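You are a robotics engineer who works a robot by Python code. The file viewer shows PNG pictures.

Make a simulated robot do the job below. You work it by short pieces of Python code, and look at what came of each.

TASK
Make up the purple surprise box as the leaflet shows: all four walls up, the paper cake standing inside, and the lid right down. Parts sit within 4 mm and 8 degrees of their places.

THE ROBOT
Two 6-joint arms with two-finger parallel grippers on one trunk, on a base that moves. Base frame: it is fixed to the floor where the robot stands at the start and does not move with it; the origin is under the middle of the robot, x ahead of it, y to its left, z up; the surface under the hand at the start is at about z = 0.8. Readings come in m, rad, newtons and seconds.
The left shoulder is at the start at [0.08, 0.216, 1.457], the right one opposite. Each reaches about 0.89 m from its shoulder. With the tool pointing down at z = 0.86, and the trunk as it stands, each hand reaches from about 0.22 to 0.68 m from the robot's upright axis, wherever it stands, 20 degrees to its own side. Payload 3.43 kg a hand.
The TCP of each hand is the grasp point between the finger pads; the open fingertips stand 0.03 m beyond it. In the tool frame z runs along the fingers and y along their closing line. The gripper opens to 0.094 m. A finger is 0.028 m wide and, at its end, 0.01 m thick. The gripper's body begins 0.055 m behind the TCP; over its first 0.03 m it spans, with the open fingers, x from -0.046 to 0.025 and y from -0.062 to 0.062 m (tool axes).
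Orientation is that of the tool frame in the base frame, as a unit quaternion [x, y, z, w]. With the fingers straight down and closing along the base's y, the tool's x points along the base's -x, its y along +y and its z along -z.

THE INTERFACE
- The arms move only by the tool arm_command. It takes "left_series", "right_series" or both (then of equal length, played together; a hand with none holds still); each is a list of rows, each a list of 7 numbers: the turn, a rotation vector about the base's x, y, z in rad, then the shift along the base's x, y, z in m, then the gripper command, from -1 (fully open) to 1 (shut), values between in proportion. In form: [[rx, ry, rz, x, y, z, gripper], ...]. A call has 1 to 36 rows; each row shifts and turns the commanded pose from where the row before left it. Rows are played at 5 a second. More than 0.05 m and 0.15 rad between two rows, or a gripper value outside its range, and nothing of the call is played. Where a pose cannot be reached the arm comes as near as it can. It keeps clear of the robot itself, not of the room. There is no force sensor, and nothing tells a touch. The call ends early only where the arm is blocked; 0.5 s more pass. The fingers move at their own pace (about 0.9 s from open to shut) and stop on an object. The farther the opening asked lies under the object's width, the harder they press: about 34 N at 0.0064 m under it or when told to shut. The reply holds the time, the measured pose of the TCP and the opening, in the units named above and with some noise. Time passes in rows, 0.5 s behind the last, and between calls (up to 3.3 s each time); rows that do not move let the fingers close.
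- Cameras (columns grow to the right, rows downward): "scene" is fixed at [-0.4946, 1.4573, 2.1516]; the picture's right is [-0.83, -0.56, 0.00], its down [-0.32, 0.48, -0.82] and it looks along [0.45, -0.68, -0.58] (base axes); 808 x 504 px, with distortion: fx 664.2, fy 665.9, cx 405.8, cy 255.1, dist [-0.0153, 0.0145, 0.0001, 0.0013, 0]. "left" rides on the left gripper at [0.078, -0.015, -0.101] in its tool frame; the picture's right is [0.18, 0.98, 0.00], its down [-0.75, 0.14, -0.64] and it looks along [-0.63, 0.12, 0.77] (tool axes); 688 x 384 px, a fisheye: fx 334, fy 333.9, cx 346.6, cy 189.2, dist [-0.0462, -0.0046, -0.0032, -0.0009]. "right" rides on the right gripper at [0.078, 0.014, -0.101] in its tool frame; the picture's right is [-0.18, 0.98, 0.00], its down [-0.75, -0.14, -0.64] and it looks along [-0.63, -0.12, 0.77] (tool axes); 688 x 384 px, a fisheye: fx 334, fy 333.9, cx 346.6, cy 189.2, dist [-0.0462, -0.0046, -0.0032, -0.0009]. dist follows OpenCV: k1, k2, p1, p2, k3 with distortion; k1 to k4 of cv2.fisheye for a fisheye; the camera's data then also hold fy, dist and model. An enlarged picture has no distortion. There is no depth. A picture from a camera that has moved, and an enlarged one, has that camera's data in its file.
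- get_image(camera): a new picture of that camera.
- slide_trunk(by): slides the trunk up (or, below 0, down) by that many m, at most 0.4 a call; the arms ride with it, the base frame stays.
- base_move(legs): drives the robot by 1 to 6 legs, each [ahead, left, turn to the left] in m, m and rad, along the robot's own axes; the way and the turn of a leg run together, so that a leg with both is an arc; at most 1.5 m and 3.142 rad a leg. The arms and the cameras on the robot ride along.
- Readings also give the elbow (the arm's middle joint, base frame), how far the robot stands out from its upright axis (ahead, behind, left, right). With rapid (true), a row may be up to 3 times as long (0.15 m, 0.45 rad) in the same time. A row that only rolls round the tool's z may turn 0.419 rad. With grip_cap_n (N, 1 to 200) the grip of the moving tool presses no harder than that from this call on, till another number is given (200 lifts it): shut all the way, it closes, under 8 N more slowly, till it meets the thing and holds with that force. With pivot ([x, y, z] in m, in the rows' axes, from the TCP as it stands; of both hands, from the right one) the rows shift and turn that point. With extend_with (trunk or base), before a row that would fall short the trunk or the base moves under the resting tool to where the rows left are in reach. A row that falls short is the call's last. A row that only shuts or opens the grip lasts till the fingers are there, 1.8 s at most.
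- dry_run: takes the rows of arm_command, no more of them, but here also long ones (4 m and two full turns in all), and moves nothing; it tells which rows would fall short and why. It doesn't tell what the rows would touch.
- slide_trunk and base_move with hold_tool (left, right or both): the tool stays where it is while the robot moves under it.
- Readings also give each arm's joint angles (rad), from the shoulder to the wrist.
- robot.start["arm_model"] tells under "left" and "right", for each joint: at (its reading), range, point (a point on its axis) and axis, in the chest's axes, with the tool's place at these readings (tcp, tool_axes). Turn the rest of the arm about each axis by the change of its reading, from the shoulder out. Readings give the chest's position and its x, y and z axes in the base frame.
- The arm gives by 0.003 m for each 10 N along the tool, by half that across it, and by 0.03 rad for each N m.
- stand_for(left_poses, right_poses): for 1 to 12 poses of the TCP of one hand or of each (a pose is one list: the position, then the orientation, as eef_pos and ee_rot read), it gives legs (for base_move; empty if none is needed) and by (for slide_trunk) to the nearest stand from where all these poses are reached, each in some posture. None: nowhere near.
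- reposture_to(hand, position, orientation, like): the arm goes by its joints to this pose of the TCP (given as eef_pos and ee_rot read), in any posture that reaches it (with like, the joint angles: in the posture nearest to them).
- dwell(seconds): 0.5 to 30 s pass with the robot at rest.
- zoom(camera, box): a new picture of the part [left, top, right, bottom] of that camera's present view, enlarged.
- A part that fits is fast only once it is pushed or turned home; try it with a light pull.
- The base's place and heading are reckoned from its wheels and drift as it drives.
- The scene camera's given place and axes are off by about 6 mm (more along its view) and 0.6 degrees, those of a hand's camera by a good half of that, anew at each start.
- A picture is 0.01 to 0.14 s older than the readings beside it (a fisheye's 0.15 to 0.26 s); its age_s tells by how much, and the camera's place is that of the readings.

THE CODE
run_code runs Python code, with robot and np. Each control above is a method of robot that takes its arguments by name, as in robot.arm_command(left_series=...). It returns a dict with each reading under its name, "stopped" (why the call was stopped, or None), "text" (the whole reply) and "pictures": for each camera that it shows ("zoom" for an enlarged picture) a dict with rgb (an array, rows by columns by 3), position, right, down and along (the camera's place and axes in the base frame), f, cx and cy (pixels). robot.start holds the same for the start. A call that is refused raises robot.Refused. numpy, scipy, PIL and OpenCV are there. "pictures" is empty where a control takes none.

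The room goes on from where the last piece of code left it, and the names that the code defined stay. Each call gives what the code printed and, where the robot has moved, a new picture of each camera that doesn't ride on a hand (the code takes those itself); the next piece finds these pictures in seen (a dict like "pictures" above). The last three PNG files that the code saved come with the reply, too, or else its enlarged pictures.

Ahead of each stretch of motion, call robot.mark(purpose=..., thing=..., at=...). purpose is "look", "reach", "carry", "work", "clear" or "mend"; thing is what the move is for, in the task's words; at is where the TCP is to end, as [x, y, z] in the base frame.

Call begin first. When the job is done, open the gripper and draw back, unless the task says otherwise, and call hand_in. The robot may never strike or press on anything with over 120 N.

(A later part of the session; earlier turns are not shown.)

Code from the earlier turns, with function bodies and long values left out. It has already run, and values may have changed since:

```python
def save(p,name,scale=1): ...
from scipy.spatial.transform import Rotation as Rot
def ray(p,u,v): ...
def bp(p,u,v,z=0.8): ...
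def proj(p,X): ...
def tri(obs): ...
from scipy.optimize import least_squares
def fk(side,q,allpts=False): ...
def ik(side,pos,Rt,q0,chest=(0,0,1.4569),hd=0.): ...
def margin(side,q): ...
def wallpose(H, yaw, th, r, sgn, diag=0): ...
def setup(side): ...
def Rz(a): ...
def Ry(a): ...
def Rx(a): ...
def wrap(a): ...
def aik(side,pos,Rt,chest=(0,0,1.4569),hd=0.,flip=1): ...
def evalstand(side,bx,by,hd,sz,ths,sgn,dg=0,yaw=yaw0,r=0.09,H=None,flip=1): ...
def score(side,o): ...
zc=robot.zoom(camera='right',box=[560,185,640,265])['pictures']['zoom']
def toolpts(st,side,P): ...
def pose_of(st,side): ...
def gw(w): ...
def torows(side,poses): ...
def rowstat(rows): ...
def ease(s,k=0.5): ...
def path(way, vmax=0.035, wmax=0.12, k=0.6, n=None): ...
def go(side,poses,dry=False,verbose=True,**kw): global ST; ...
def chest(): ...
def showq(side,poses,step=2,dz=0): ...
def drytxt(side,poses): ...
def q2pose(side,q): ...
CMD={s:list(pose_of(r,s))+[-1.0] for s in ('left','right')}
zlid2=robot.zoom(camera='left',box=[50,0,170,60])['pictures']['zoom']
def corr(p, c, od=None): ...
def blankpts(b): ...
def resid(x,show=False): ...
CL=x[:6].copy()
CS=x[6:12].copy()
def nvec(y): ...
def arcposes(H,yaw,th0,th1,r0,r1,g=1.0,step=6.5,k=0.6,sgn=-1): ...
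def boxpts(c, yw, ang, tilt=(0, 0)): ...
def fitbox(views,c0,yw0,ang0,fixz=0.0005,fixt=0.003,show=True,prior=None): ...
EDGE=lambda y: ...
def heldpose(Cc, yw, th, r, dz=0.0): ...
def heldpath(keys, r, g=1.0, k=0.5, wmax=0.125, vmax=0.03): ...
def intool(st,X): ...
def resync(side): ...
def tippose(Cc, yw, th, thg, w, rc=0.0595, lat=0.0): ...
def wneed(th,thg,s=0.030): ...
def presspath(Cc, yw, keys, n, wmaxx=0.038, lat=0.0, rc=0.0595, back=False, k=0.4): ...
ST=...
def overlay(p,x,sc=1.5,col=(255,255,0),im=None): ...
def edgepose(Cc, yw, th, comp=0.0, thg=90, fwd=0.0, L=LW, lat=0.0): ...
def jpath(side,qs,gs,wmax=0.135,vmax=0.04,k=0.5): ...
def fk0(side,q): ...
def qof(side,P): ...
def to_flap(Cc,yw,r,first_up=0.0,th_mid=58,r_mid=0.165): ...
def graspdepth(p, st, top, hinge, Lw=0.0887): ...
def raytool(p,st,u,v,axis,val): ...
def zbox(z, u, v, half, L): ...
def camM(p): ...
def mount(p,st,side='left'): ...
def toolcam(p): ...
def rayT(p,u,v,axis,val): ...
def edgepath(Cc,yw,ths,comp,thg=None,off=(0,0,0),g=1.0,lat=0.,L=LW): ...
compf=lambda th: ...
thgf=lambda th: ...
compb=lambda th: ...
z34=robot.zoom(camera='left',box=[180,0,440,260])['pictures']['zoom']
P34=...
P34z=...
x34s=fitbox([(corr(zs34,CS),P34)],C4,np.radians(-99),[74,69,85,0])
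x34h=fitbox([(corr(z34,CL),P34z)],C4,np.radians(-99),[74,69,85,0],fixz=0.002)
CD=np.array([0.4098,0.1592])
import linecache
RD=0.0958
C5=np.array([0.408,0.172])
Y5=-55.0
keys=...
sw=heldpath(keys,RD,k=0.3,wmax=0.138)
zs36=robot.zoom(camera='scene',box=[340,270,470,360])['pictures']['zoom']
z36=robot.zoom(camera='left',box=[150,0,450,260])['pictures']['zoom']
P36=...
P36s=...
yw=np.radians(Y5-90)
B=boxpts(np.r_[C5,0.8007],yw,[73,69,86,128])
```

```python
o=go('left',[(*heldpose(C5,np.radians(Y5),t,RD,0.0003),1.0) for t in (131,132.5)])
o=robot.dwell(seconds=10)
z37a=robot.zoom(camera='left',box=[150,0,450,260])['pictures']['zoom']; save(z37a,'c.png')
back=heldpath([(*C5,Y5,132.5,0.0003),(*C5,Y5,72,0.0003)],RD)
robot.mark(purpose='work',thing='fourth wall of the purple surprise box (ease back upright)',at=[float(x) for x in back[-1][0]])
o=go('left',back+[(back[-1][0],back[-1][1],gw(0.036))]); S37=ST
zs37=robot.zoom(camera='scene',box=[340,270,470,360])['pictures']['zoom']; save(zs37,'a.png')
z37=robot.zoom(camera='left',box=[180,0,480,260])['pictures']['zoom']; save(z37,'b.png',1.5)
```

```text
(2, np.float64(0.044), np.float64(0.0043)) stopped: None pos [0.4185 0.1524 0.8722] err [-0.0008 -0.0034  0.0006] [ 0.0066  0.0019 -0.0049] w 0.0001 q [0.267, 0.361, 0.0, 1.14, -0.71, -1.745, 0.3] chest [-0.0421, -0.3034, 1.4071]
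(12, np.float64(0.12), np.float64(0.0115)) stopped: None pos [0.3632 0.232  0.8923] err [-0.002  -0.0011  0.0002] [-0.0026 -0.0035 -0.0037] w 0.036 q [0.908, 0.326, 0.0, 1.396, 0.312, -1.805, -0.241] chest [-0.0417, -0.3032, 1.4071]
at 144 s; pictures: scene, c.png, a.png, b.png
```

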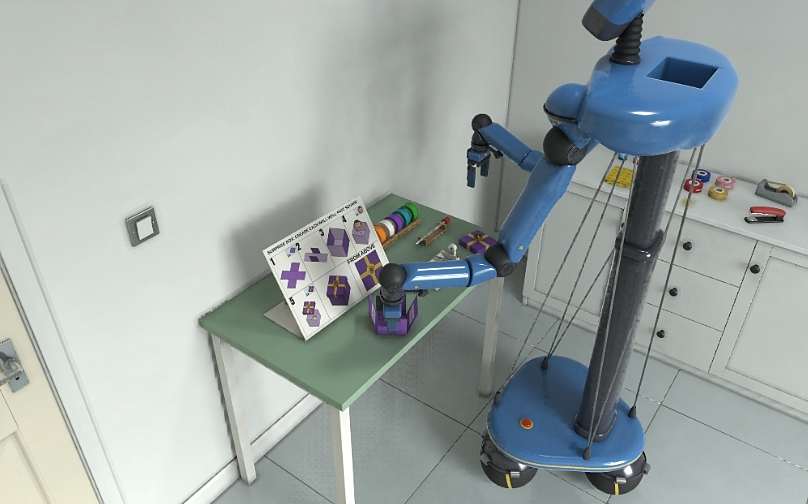

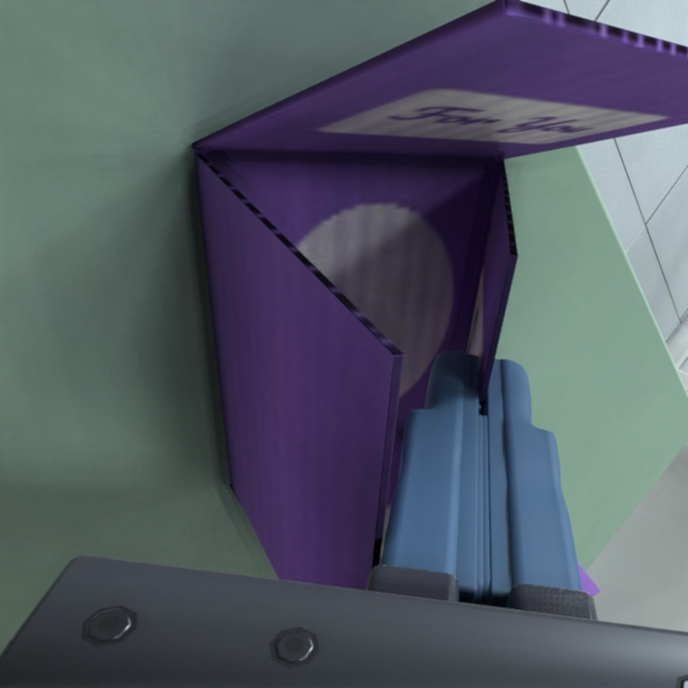

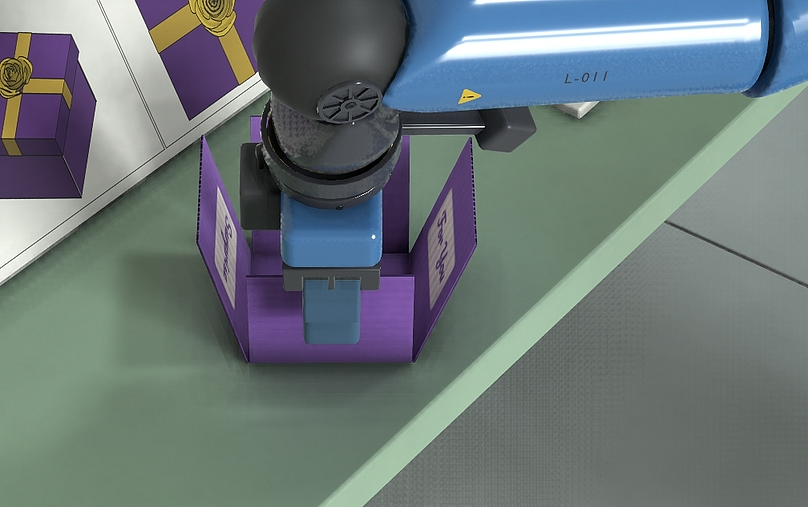

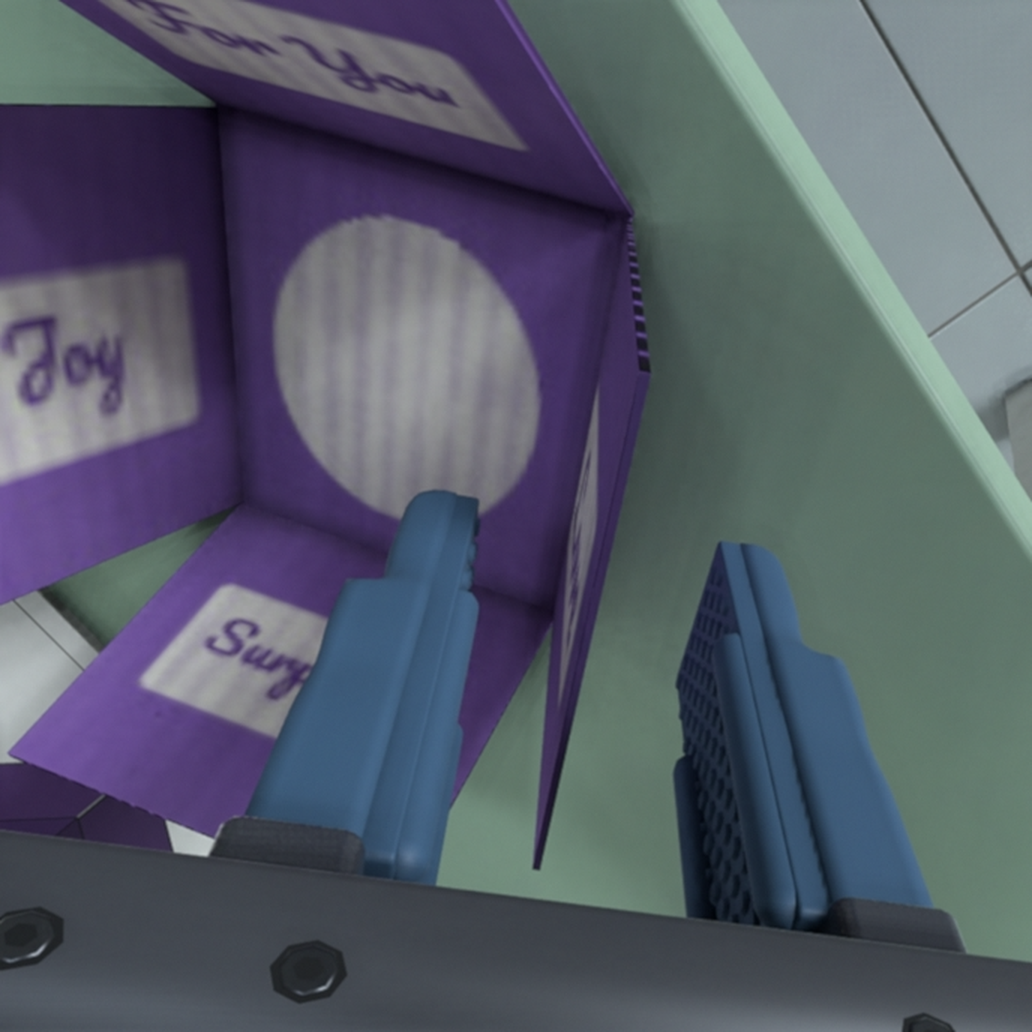

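```python
P37={'Lo1':(644/1.5,371/1.5),'Lo2':(537/1.5,868/1.5),'c_far_right':(630/1.5,215/1.5),'c_far_left':(217/1.5,106/1.5),'c_near_left':(240/1.5,503/1.5),'c_near_right':(553/1.5,612/1.5),'Su2':(9/1.5,753/1.5)}
x37h=fitbox([(corr(z37,CL),P37)],C5,yw,[73,69,82,72])
o=robot.dwell(seconds=10); ST=o
z38=robot.zoom(camera='left',box=[180,0,480,260])['pictures']['zoom']; save(z38,'b.png',1.5)
zs38=robot.zoom(camera='scene',box=[340,270,470,360])['pictures']['zoom']; save(zs38,'a.png')
```

```text
{'Lo1': ((0.3), (-0.7)), 'Lo2': ((-0.3), (0.6)), 'c_far_right': ((0.7), (3.1)), 'c_far_left': ((-3.1), (-0.6)), 'c_near_left': ((0.7), (-1.3)), 'c_near_right': ((3.4), (-1.8)), 'Su2': ((-1.9), (1.6))}
centre [0.4081 0.1697 0.8002] yaw -145.29 walls Su FY Jo Lo [73.6 69.  82.  72.4] tilt [-0.1  -0.01]
at 154 s; pictures: scene, b.png, a.png
```

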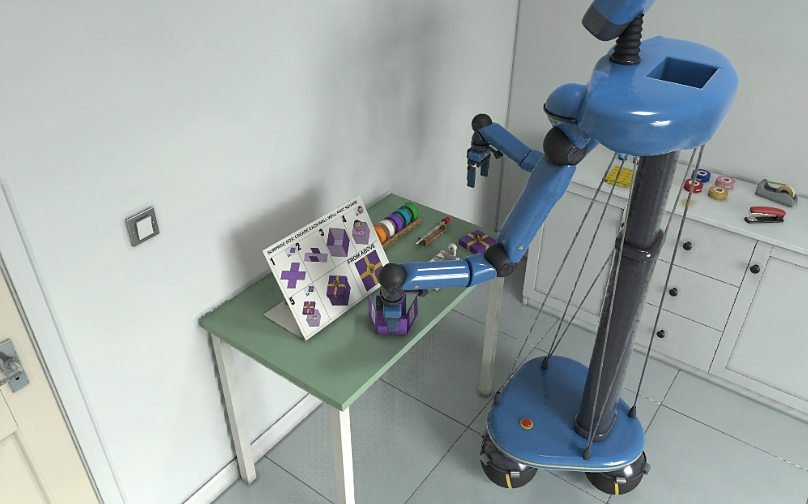

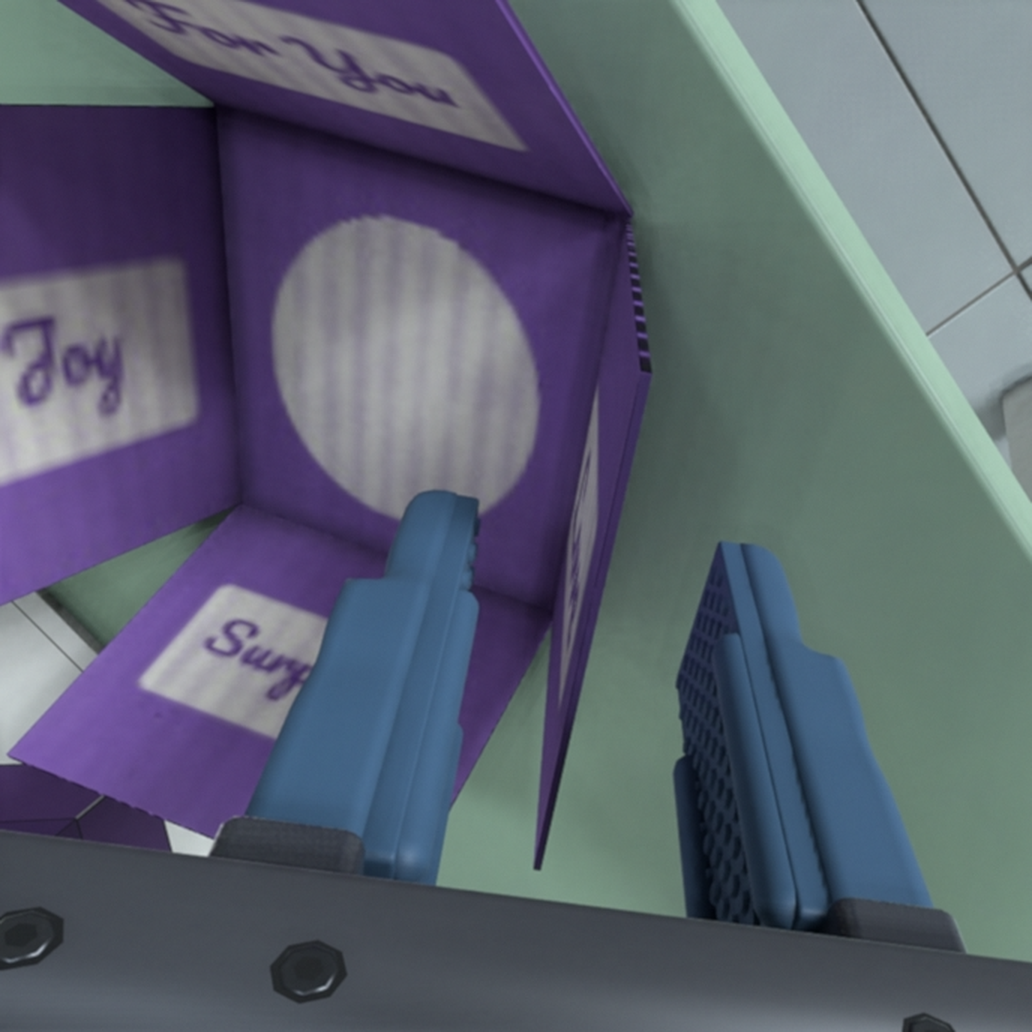

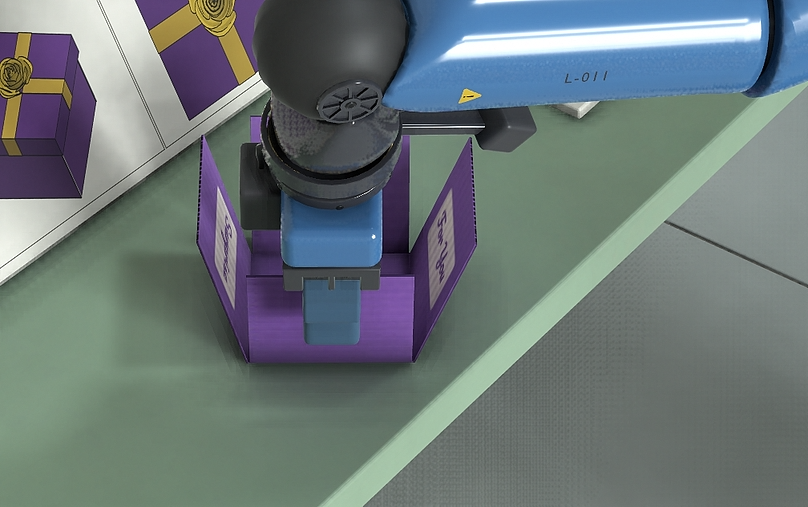

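```python
pS=corr(robot.get_image(camera='scene')['pictures']['scene'],CS)
zr=robot.zoom(camera='scene',box=[460,100,760,504])['pictures']['zoom']; save(zr,'a.png',1.6)
save(zlid2,'b.png'); 
zk=robot.zoom(camera='scene',box=[340,180,440,250])['pictures']['zoom']; save(zk,'c.png')
print(zr['rgb'].shape)
for zt in (0.2,0.25,0.3,0.35): print(zt,bp(pS,592,432,zt))
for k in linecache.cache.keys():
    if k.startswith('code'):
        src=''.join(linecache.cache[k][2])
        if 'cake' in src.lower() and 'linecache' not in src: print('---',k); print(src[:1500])
```

```text
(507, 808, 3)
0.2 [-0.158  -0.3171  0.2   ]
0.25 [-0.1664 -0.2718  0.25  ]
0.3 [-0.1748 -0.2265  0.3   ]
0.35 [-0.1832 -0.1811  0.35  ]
at 154 s; pictures: a.png, b.png, c.png
```

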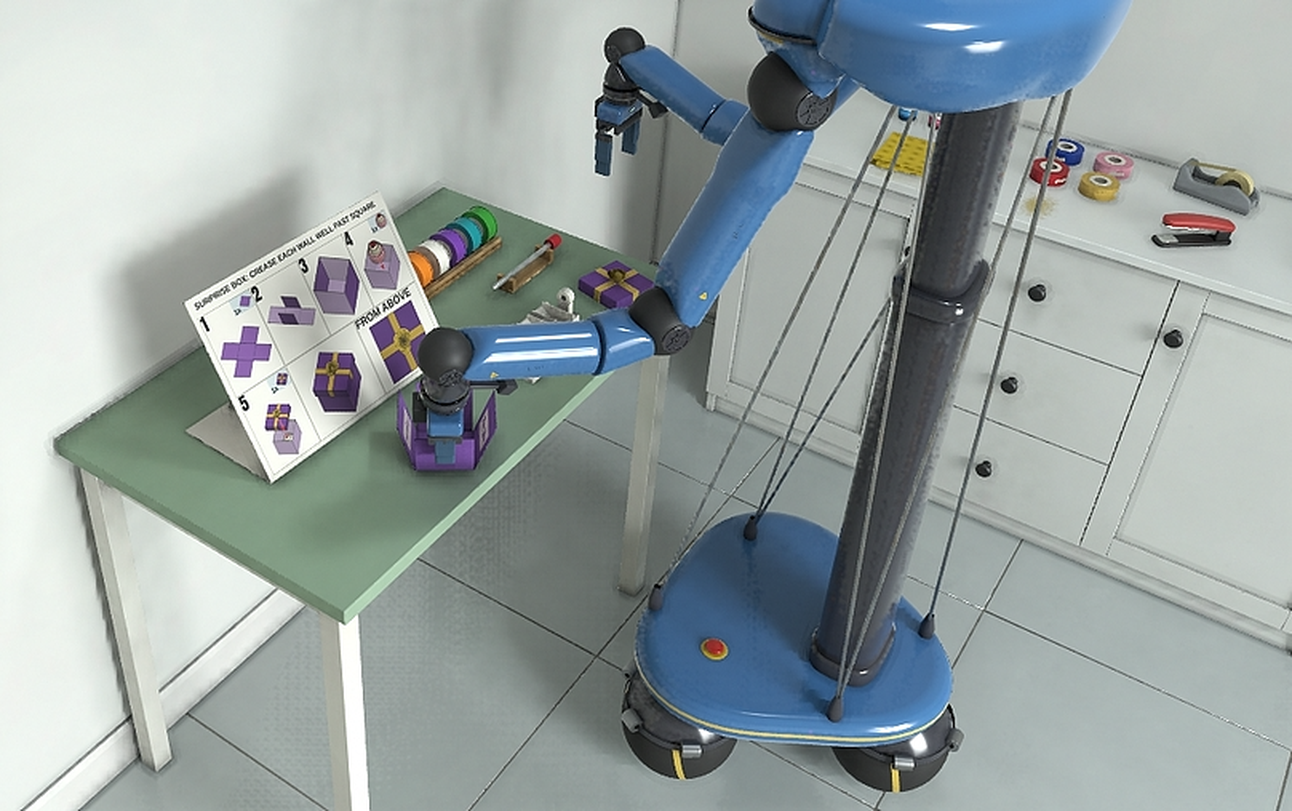

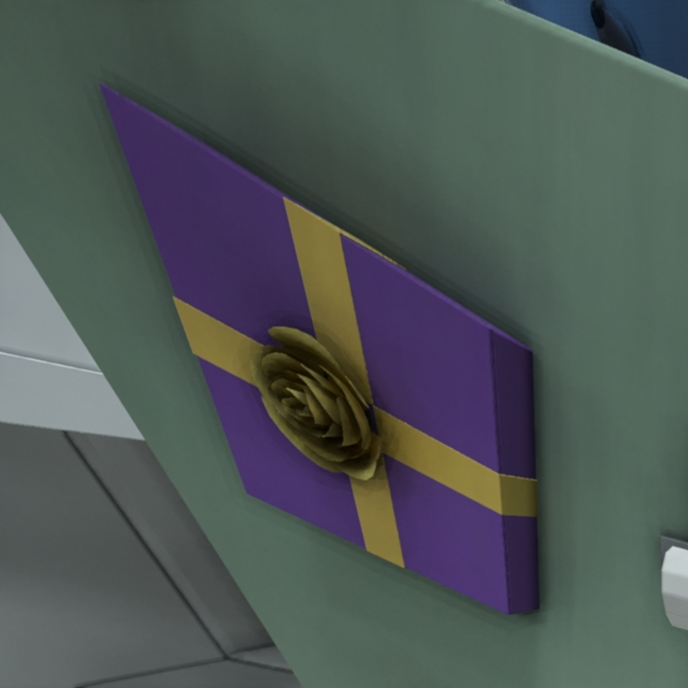

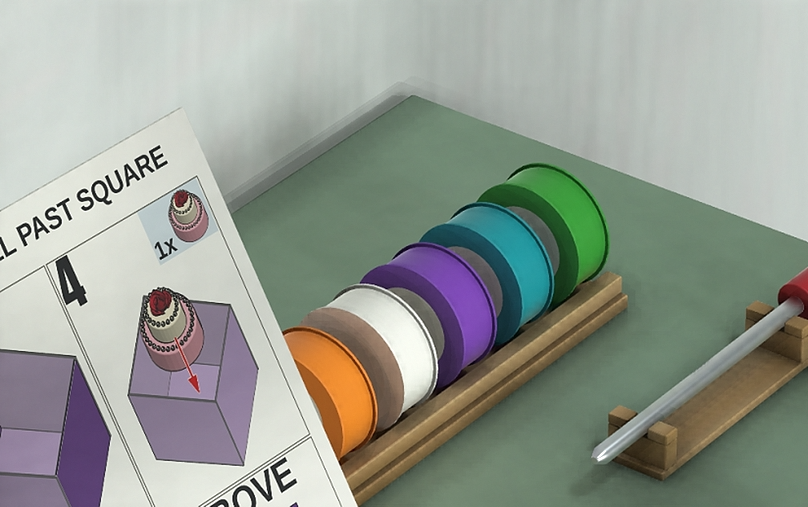

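```python
def downR(azx_deg,tilt_dir_deg=0,tilt_deg=0):
    # fingers down, tool x at azimuth azx; then the fingers are leaned to point toward azimuth tilt_dir by tilt_deg
    x=nvec(np.radians(azx_deg)); z=np.array([0,0,-1.]); Rm=np.stack([x,np.cross(z,x),z],1)
    d=nvec(np.radians(tilt_dir_deg)); ax=np.cross(z,d)
    return Rot.from_rotvec(ax*np.radians(tilt_deg)).as_matrix()@Rm
p0,R0c,g0=CMD['left']
LID0=np.array([0.40,-0.365])
w1=(p0-0.034*R0c[:,2],R0c,g0)
w2=(np.array([0.358,0.225,0.962]),downR(215,-55,10),gw(0.042))
w3=(np.array([0.37,-0.05,0.985]),downR(212),gw(0.055))
w4=(np.array([0.396,-0.335,0.955]),downR(208.4),gw(0.064))
w5=(np.array([*LID0,0.925]),downR(208.4),gw(0.064))
ps=path([(p0,R0c,g0),w1,w2,w3,w4,w5],vmax=0.036,k=0.5)
print(rowstat(torows('left',ps))); t=drytxt('left',ps); print(t); showq('left',ps,4)
if 'every row' in t:
    robot.mark(purpose='reach',thing='lid of the purple surprise box',at=[0.40,-0.365,0.856])
    o=go('left',ps); S39=ST
    L39=robot.get_image(camera='left')['pictures']['left']; save(L39,'a.png',1.6)
    z39=robot.zoom(camera='left',box=[230,40,450,260])['pictures']['zoom']; save(z39,'b.png',1.5)
    zs39=robot.zoom(camera='scene',box=[340,270,470,360])['pictures']['zoom']; save(zs39,'c.png')
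```

```text
(24, np.float64(0.074), np.float64(0.0401))
left hand would fall short: row 5, 6, 7, 8, 9, 10, 12 (row 5: joint 5 at its end (1 is at the shoulder); short by 0.019 m and 0.017 rad; another posture of the arm reaches the last pose; with extend_with the robot looks for a place from which the rows are in reach)
[0.3616 0.2395 0.9075] tip [0.3669 0.2319 0.879 ] [ 0.9196  0.3429  0.      1.419   0.3109 -1.8475 -0.2373] 0.565
[0.3583 0.2041 0.9679] tip [0.3609 0.2003 0.9382] [ 0.8069  0.2786  0.      1.7309  0.1682 -2.0345 -0.1302] 0.498
[0.3631 0.0791 0.9816] tip [0.3644 0.0773 0.9517] [ 0.5121  0.1041  0.      2.0198  0.0856 -2.1162  0.1118] 0.426
[ 0.3716 -0.0748  0.9848] tip [ 0.3716 -0.0748  0.9548] [ 0.036   0.032   0.      2.1204  0.     -2.1523  0.5158] 0.399
[ 0.3834 -0.2172  0.9762] tip [ 0.3834 -0.2172  0.9462] [-0.3604  0.1121  0.      1.9929  0.     -2.105   0.8825] 0.433
[ 0.3946 -0.3231  0.9582] tip [ 0.3946 -0.3231  0.9282] [-0.5848  0.2447  0.      1.7551  0.     -1.9999  1.0823] 0.493
[ 0.4   -0.365  0.925] tip [ 0.4   -0.365  0.895] [-0.6549  0.2992  0.      1.5702  0.     -1.8694  1.1493] 0.534
at 154 s; pictures: scene
```

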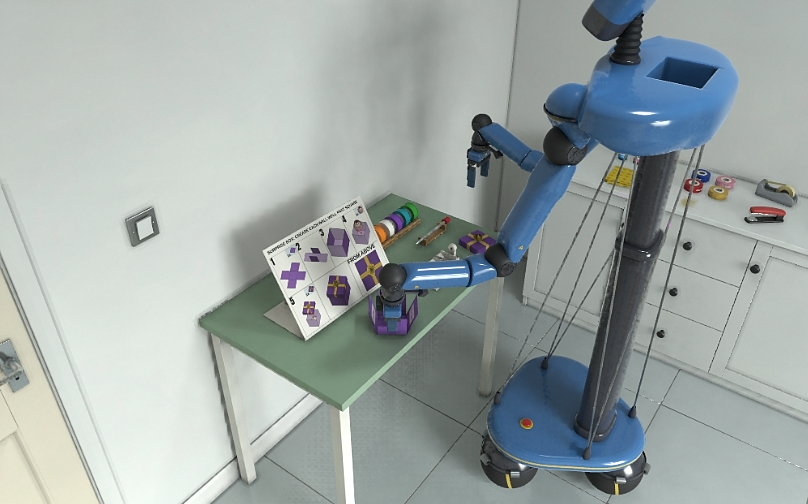

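```python
w2=(np.array([0.360,0.222,0.950]),downR(215,-40,14),gw(0.042))
w3=(np.array([0.40,-0.05,0.965]),downR(212,0,14),gw(0.055))
w4=(np.array([0.402,-0.335,0.943]),downR(208.4,0,2),gw(0.064))
w5=(np.array([*LID0,0.92]),downR(208.4),gw(0.064))
ps=path([(p0,R0c,g0),w1,w2,w3,w4,w5],vmax=0.036,k=0.5)
print(rowstat(torows('left',ps))); t=drytxt('left',ps); print(t); showq('left',ps,3)
if 'every row' in t:
    robot.mark(purpose='reach',thing='lid of the purple surprise box',at=[0.40,-0.365,0.856])
    o=go('left',ps); S39=ST
    L39=robot.get_image(camera='left')['pictures']['left']; save(L39,'a.png',1.6)
    z39=robot.zoom(camera='left',box=[230,40,450,260])['pictures']['zoom']; save(z39,'b.png',1.5)
    zs39=robot.zoom(camera='scene',box=[340,270,470,360])['pictures']['zoom']; save(zs39,'c.png')
```

```text
(24, np.float64(0.067), np.float64(0.037))
every row is in reach
[0.3613 0.2401 0.9076] tip [0.3666 0.2325 0.8791] [ 0.9208  0.3438  0.      1.418   0.3108 -1.8478 -0.2385] 0.565
[0.3607 0.2118 0.9518] tip [0.3664 0.2074 0.9226] [ 0.8566  0.2545  0.      1.701   0.2582 -1.9326 -0.1551] 0.505
[0.373  0.1354 0.9598] tip [0.3791 0.1324 0.9306] [ 0.6904  0.1193  0.      1.9104  0.2229 -1.9246 -0.0112] 0.455
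[0.3922 0.0315 0.9642] tip [0.399  0.0302 0.935 ] [ 0.3912  0.0001  0.      2.0673  0.133  -1.8706  0.2327] 0.413
[ 0.4003 -0.0758  0.9649] tip [ 0.407  -0.0758  0.9356] [ 0.0354 -0.0435  0.      2.1184  0.0091 -1.8496  0.5196] 0.399
[ 0.4014 -0.1804  0.9612] tip [ 0.4059 -0.1804  0.9315] [-0.2729  0.031   0.      2.0325 -0.0414 -1.9166  0.7853] 0.423
[ 0.4019 -0.2719  0.953 ] tip [ 0.4044 -0.2719  0.9231] [-0.4897  0.1482  0.      1.8662 -0.0417 -1.9381  0.9826] 0.466
[ 0.402  -0.338   0.9421] tip [ 0.4029 -0.338   0.9121] [-0.6122  0.2564  0.      1.6861 -0.0193 -1.9165  1.0998] 0.509
[ 0.4   -0.365  0.92 ] tip [ 0.4   -0.365  0.89 ] [-0.6549  0.2968  0.      1.5578  0.     -1.8546  1.1493] 0.537
(24, np.float64(0.067), np.float64(0.037)) stopped: None pos [ 0.3982 -0.3661  0.9205] err [-0.0018 -0.0011  0.0005] [ 0.0039  0.001  -0.0028] w 0.0642 q [-0.658, 0.297, 0.0, 1.56, -0.002, -1.859, 1.148] chest [-0.042, -0.3031, 1.4071]
at 160 s; pictures: scene, a.png, b.png, c.png
```

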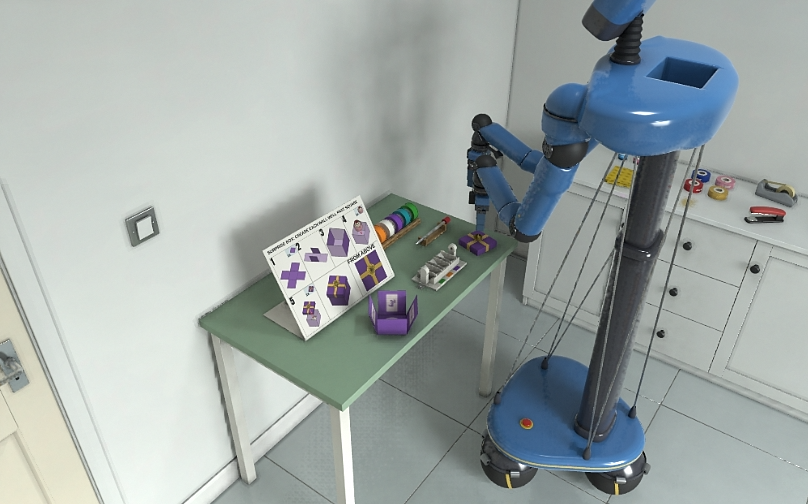

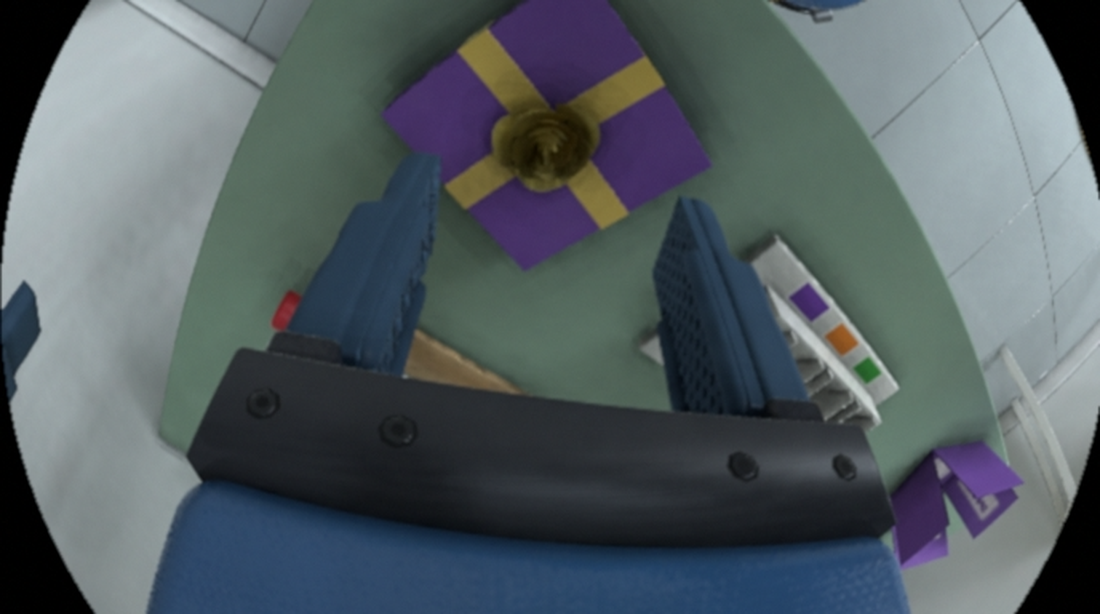

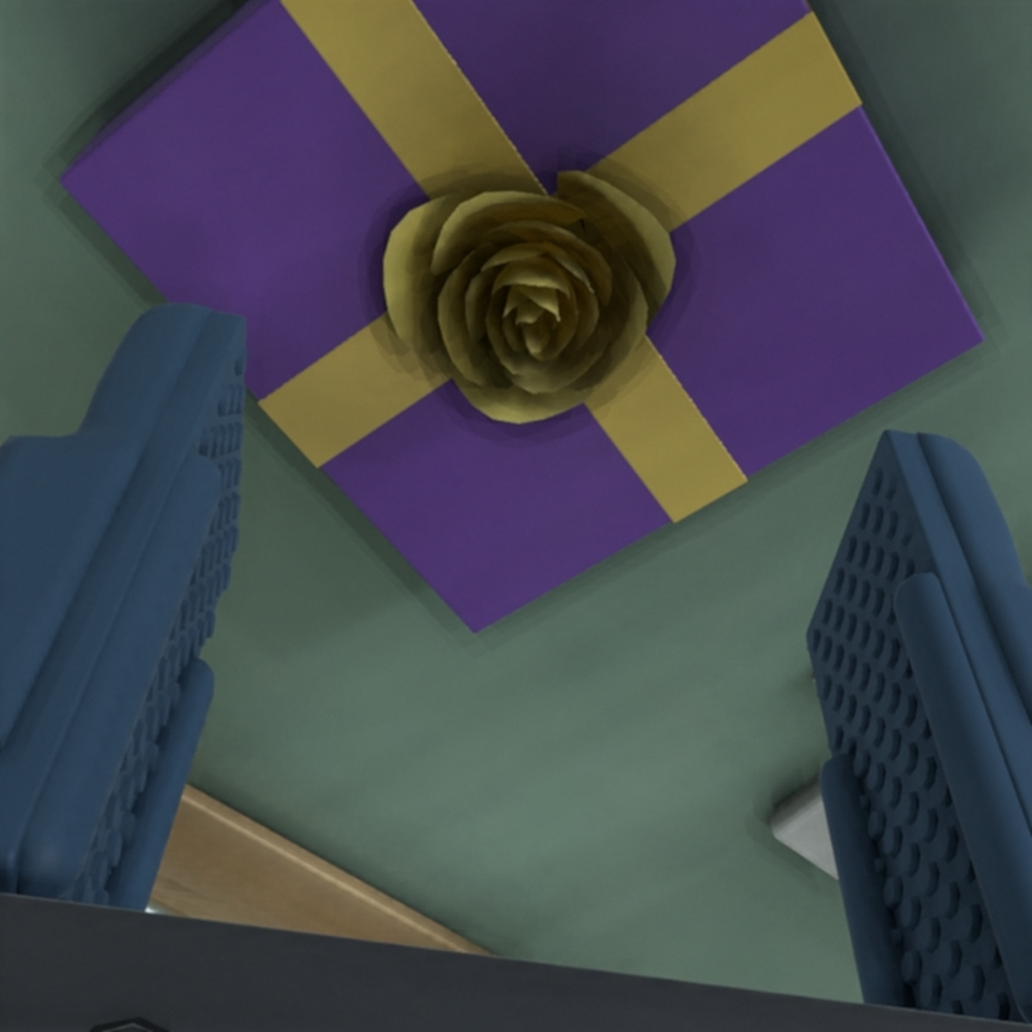

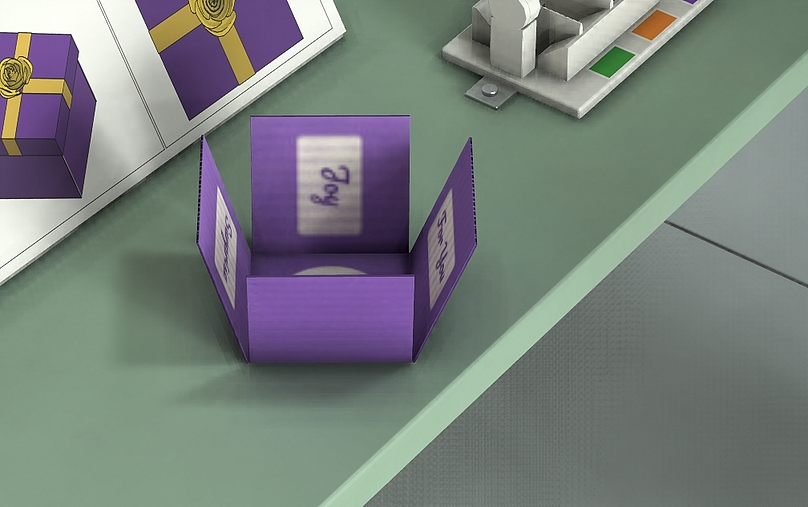

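```python
zq=corr(z39,CL)
for zt in (0.821,0.823,0.825):
    Pl=[bp(zq,u/1.5,v/1.5,zt) for u,v in [(60,182),(475,633),(984,340)]]
    e1=Pl[1]-Pl[0]; e2=Pl[2]-Pl[1]
    print(zt,'centre',(Pl[0]+Pl[2])/2,'sides',np.linalg.norm(e1),np.linalg.norm(e2),'yaw',np.degrees(np.arctan2(e1[1],e1[0])),np.degrees(np.arctan2(e2[1],e2[0])))
zl_=robot.zoom(camera='scene',box=[450,215,510,265])['pictures']['zoom']; save(zl_,'a.png',1.4)
for zt in (0.83,0.835,0.84):
    print(zt,[bp(zq,u/1.5,v/1.5,zt)[:2].round(4).tolist() for u,v in [(385,275),(675,265),(520,422),(535,305)]])
zr2=robot.zoom(camera='left',box=[295,45,385,135])['pictures']['zoom']; save(zr2,'b.png')
R39=robot.get_image(camera='right')['pictures']['right']; save(R39,'c.png',1.6)
```

```text
0.821 centre [ 0.401  -0.3668  0.821 ] sides 0.09677963401522455 0.09678691417916906 yaw 73.57353497546706 163.49964395446156
0.823 centre [ 0.4004 -0.3673  0.823 ] sides 0.09579406235999798 0.09580126838517043 yaw 73.5735349754671 163.49964395446153
0.825 centre [ 0.3997 -0.3678  0.825 ] sides 0.09480849070477147 0.09481562259117181 yaw 73.57353497546707 163.49964395446153
0.83 [[0.4128, -0.3848], [0.3864, -0.3539], [0.4191, -0.356], [0.4031, -0.3656]]
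0.835 [[0.4108, -0.3856], [0.385, -0.3555], [0.4169, -0.3576], [0.4014, -0.3669]]
0.84 [[0.4087, -0.3864], [0.3837, -0.3571], [0.4148, -0.3591], [0.3996, -0.3682]]
at 160 s; pictures: a.png, b.png, c.png
```

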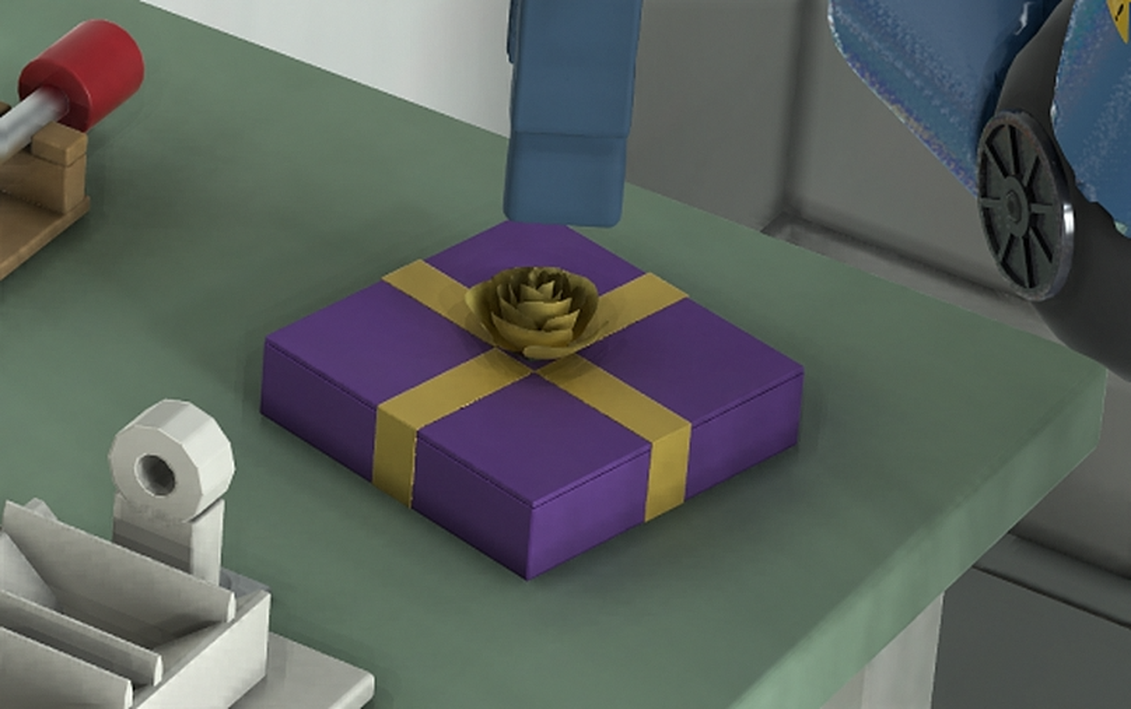

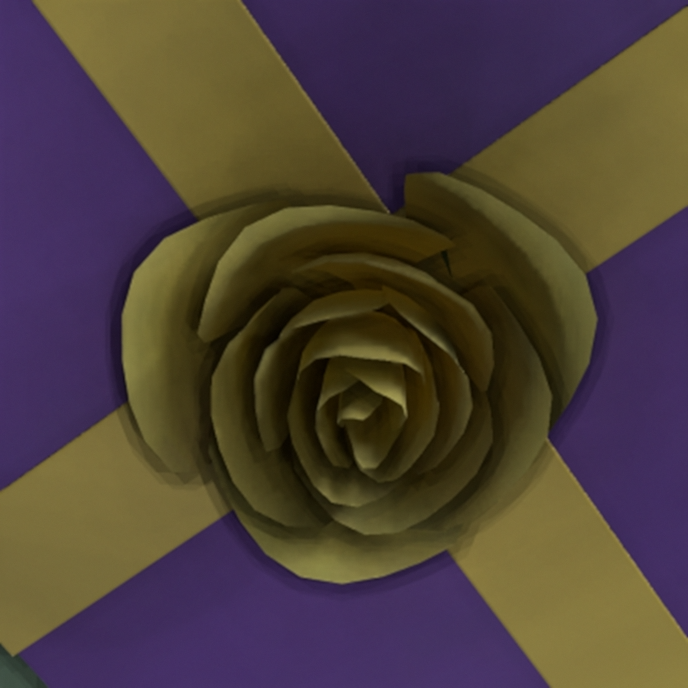

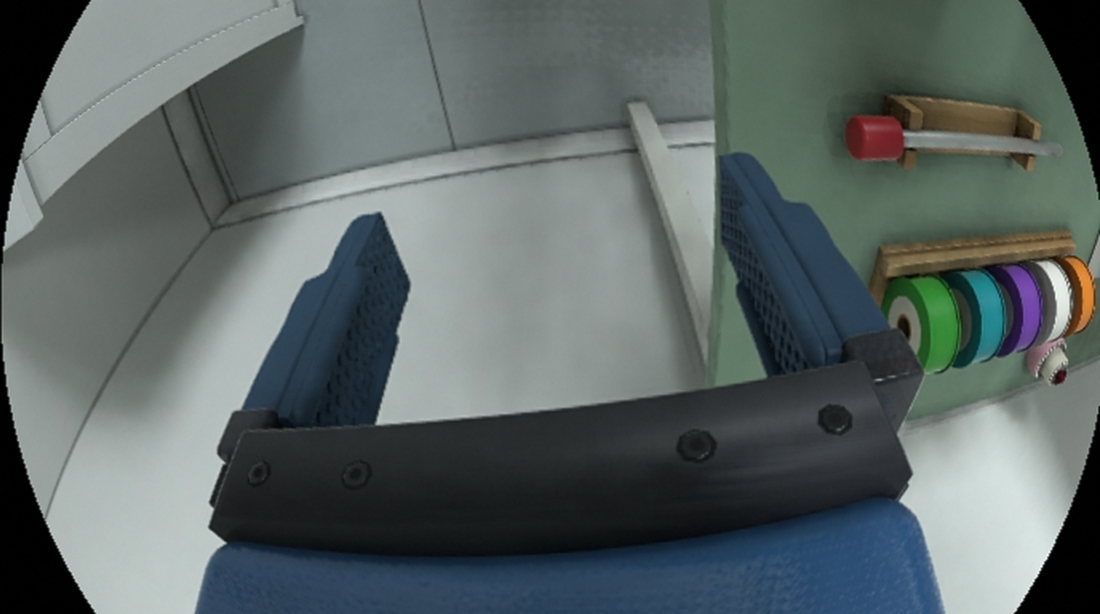

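```python
zsq=corr(zl_,CS)
def vert(p,base_uv,top_uv,z0=0.8):
    b=bp(p,*base_uv,z0); o,d=ray(p,*top_uv); t=np.linalg.lstsq(d[:2,None],b[:2]-o[:2],rcond=None)[0][0]; return b,(o+d*t)[2]-z0
for bu,tu in [((528,580),(532,502)),((261,411),(265,339)),((797,445),(804,368))]:
    print(vert(zsq,np.array(bu)/1.4,np.array(tu)/1.4))
Pb=[bp(zsq,u/1.4,v/1.4,0.8) for u,v in [(261,411),(528,580),(797,445)]]
print(np.linalg.norm(Pb[1]-Pb[0]),np.linalg.norm(Pb[2]-Pb[1]),(Pb[0]+Pb[2])/2)
cc=(Pb[0]+Pb[2])/2
for zt in (0.823,0.833,0.838,0.843,0.848): print(zt,proj(zsq,[cc[0],cc[1],zt])*1.4)
zk2=robot.zoom(camera='right',box=[625,195,685,255])['pictures']['zoom']; save(zk2,'a.png')
save(zc,'b.png'); print(zc['position'],zk2['position'])
```

```text
(array([ 0.3679, -0.3046,  0.8   ]), np.float64(0.02360104421866005))
(array([ 0.461 , -0.3327,  0.8   ]), np.float64(0.022134526914927344))
(array([ 0.34  , -0.3964,  0.8   ]), np.float64(0.023598084083159554))
0.09726712880640564 0.09596150430331762 [ 0.4005 -0.3645  0.8   ]
0.823 [[534.6176 353.0892]]
0.833 [[537.3461 320.2799]]
0.838 [[538.7152 303.8166]]
0.843 [[540.0876 287.3139]]
0.848 [[541.4633 270.7717]]
[ 0.422  -0.4519  1.1131] [ 0.4522 -0.5635  1.0616]
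at 160 s; pictures: a.png, b.png
```

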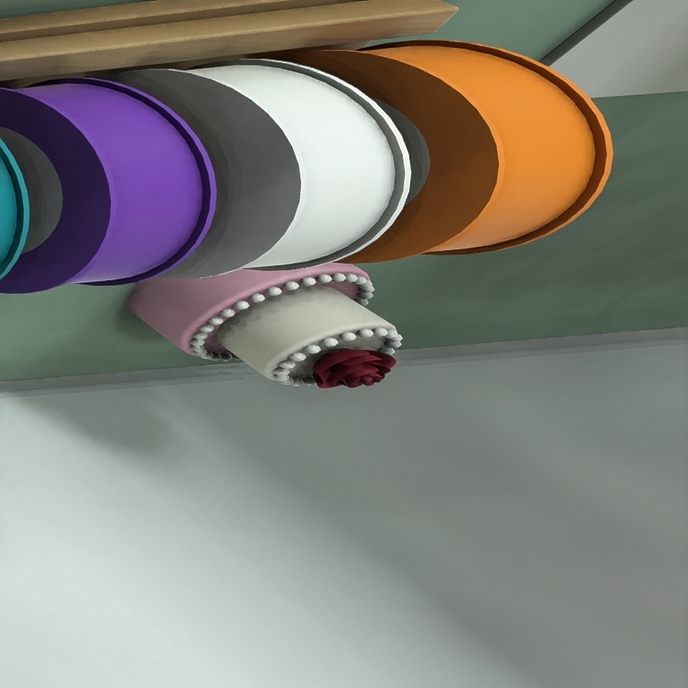

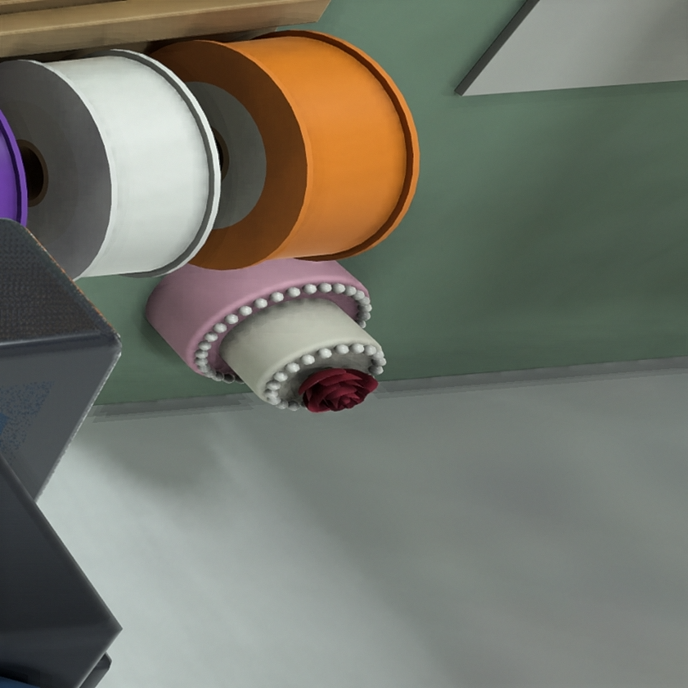

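```python
U1=[(281,376),(296,358),(313,349),(331,342),(349,337),(366,333),(381,332),(392,336),(397,344)]
D1=[(197,350),(202,335),(216,320),(241,305),(276,292),(309,281),(340,277),(361,283),(369,292)]
B1=[(128,303),(133,290),(131,312)]
U2=[(273,397),(282,376),(308,360),(343,349),(371,351),(380,362)]
D2=[(201,362),(210,338),(233,318),(262,302),(294,292),(326,288),(352,291),(366,308)]
B2=[(147,312),(151,293),(165,275),(150,322)]
def ringres(p,pts,c,r,z):
    a=np.linspace(0,2*np.pi,720); X=np.c_[c[0]+r*np.cos(a),c[1]+r*np.sin(a),np.full_like(a,z)]; uv=proj(p,X)
    out=[]
    for q in pts:
        d=np.linalg.norm(uv-np.array(q),axis=1); i=d.argmin(); t=uv[(i+1)%720]-uv[i-1]; t/=np.linalg.norm(t); e=np.array(q)-uv[i]; out.append(t[0]*e[1]-t[1]*e[0])
    return np.array(out)
def fc(x):
    c=x[:2]; o=[]
    for p,U,D,B_ in ((zk2,U1,D1,B1),(zc,U2,D2,B2)):
        o+=[ringres(p,U,c,x[2],x[3]),ringres(p,D,c,x[4],x[5]),ringres(p,B_,c,x[4]+0.002,0.8)]
    return np.concatenate(o)
s=least_squares(fc,[0.84,-0.07,0.02,0.86,0.03,0.83],x_scale=0.01,diff_step=1e-4); print(s.x,np.abs(s.fun).max())
CK=s.x.copy()
print('rose top',tri([(zk2,368,377),(zc,345,397)]))
print('far table edge',bp(zk2,100,374),bp(zk2,600,336),bp(zc,100,405),bp(zc,650,360))
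print('leaflet foot',bp(zc,458,92),bp(zc,680,80),bp(zc,525,0))
print('spool rack',bp(zc,330,0,0.81),bp(zc,315,22,0.81))
pS=corr(seen['scene'],CS)
for uv in [(262,314),(305,339),(398,274),(359,196),(262,251)]: print(uv,bp(pS,*uv,0.8),bp(pS,*uv,1.03))
```

```text
[ 0.8256 -0.0831  0.0164  0.8477  0.0261  0.8275] 4.345530546534237
rose top (array([ 0.8214, -0.0872,  0.859 ]), [0.00022448335758168823, 0.00022448335758149744])
far table edge [ 0.9018 -0.083   0.8   ] [0.9121 0.1351 0.8   ] [ 0.8999 -0.1058  0.8   ] [0.9102 0.112  0.8   ]
leaflet foot [ 0.737  -0.0458  0.8   ] [0.7453 0.0257 0.8   ] [ 0.6996 -0.045   0.8   ]
spool rack [ 0.6795 -0.1178  0.81  ] [ 0.6877 -0.1185  0.81  ]
(262, 314) [0.776  0.3597 0.8   ] [0.5612 0.5457 1.03  ]
(305, 339) [0.5874 0.3722 0.8   ] [0.4047 0.556  1.03  ]
(398, 274) [ 0.5405 -0.0566  0.8   ] [0.3657 0.2002 1.03  ]
(359, 196) [ 0.9715 -0.4073  0.8   ] [ 0.7234 -0.0907  1.03  ]
(262, 251) [1.0211 0.1038 0.8   ] [0.7646 0.3333 1.03  ]
at 160 s; pictures: none, as the robot has not moved
```

```python
zrq=corr(zr,CS); b0=np.array([-0.0424,-0.2993,0])
for nm,uv in [('anchor FL',(656,603)),('anchor R',(751,535)),('anchor rearR',(927,632)),('anchor rearL',(835,715)),('column',(852,662)),('estop',(713,649))]:
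    print(nm,(bp(zrq,uv[0]/1.6,uv[1]/1.6,0.22)-b0).round(3))
print('outline',[(bp(zrq,u/1.6,v/1.6,0.19)-b0)[:2].round(3).tolist() for u,v in [(636,650),(650,690),(720,728),(800,742),(880,743),(935,725),(953,690),(930,640),(835,535),(790,513),(735,520),(690,555),(655,600)]])
print('wheels',[(bp(zrq,u/1.6,v/1.6,0.095)-b0)[:2].round(3).tolist() for u,v in [(680,722),(893,735)]])
print('leg foot',bp(zrq,632/1.6,592/1.6,0.0),bp(zrq,160/1.6,768/1.6,0.0))
print('table corners',[bp(zrq,u/1.6,v/1.6,0.8).round(3).tolist() for u,v in [(346,612),(55,440),(441,187)]])
zlf=robot.zoom(camera='scene',box=[250,180,420,350])['pictures']['zoom']; save(zlf,'a.png',1.5); print(zlf['rgb'].shape)
zrr=robot.zoom(camera='scene',box=[440,0,808,300])['pictures']['zoom']; save(zrr,'b.png',1.5)
```

```text
anchor FL [0.242 0.06  0.22 ]
anchor R [ 0.166 -0.215  0.22 ]
anchor rearR [-0.216 -0.162  0.22 ]
anchor rearL [-0.143  0.118  0.22 ]
column [-0.125 -0.013  0.22 ]
estop [0.101 0.102 0.22 ]
outline [[0.229, 0.16], [0.164, 0.229], [0.022, 0.234], [-0.108, 0.183], [-0.226, 0.106], [-0.294, 0.013], [-0.297, -0.082], [-0.224, -0.176], [0.031, -0.344], [0.134, -0.353], [0.222, -0.268], [0.255, -0.122], [0.258, 0.028]]
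wheels [[0.112, 0.191], [-0.229, -0.005]]
leg foot [ 0.3354 -0.4315  0.    ] [0.8632 0.4645 0.    ]
table corners [[0.33, 0.516, 0.8], [0.922, 0.491, 0.8], [0.88, -0.498, 0.8]]
(507, 808, 3)
at 160 s; pictures: a.png, b.png
```

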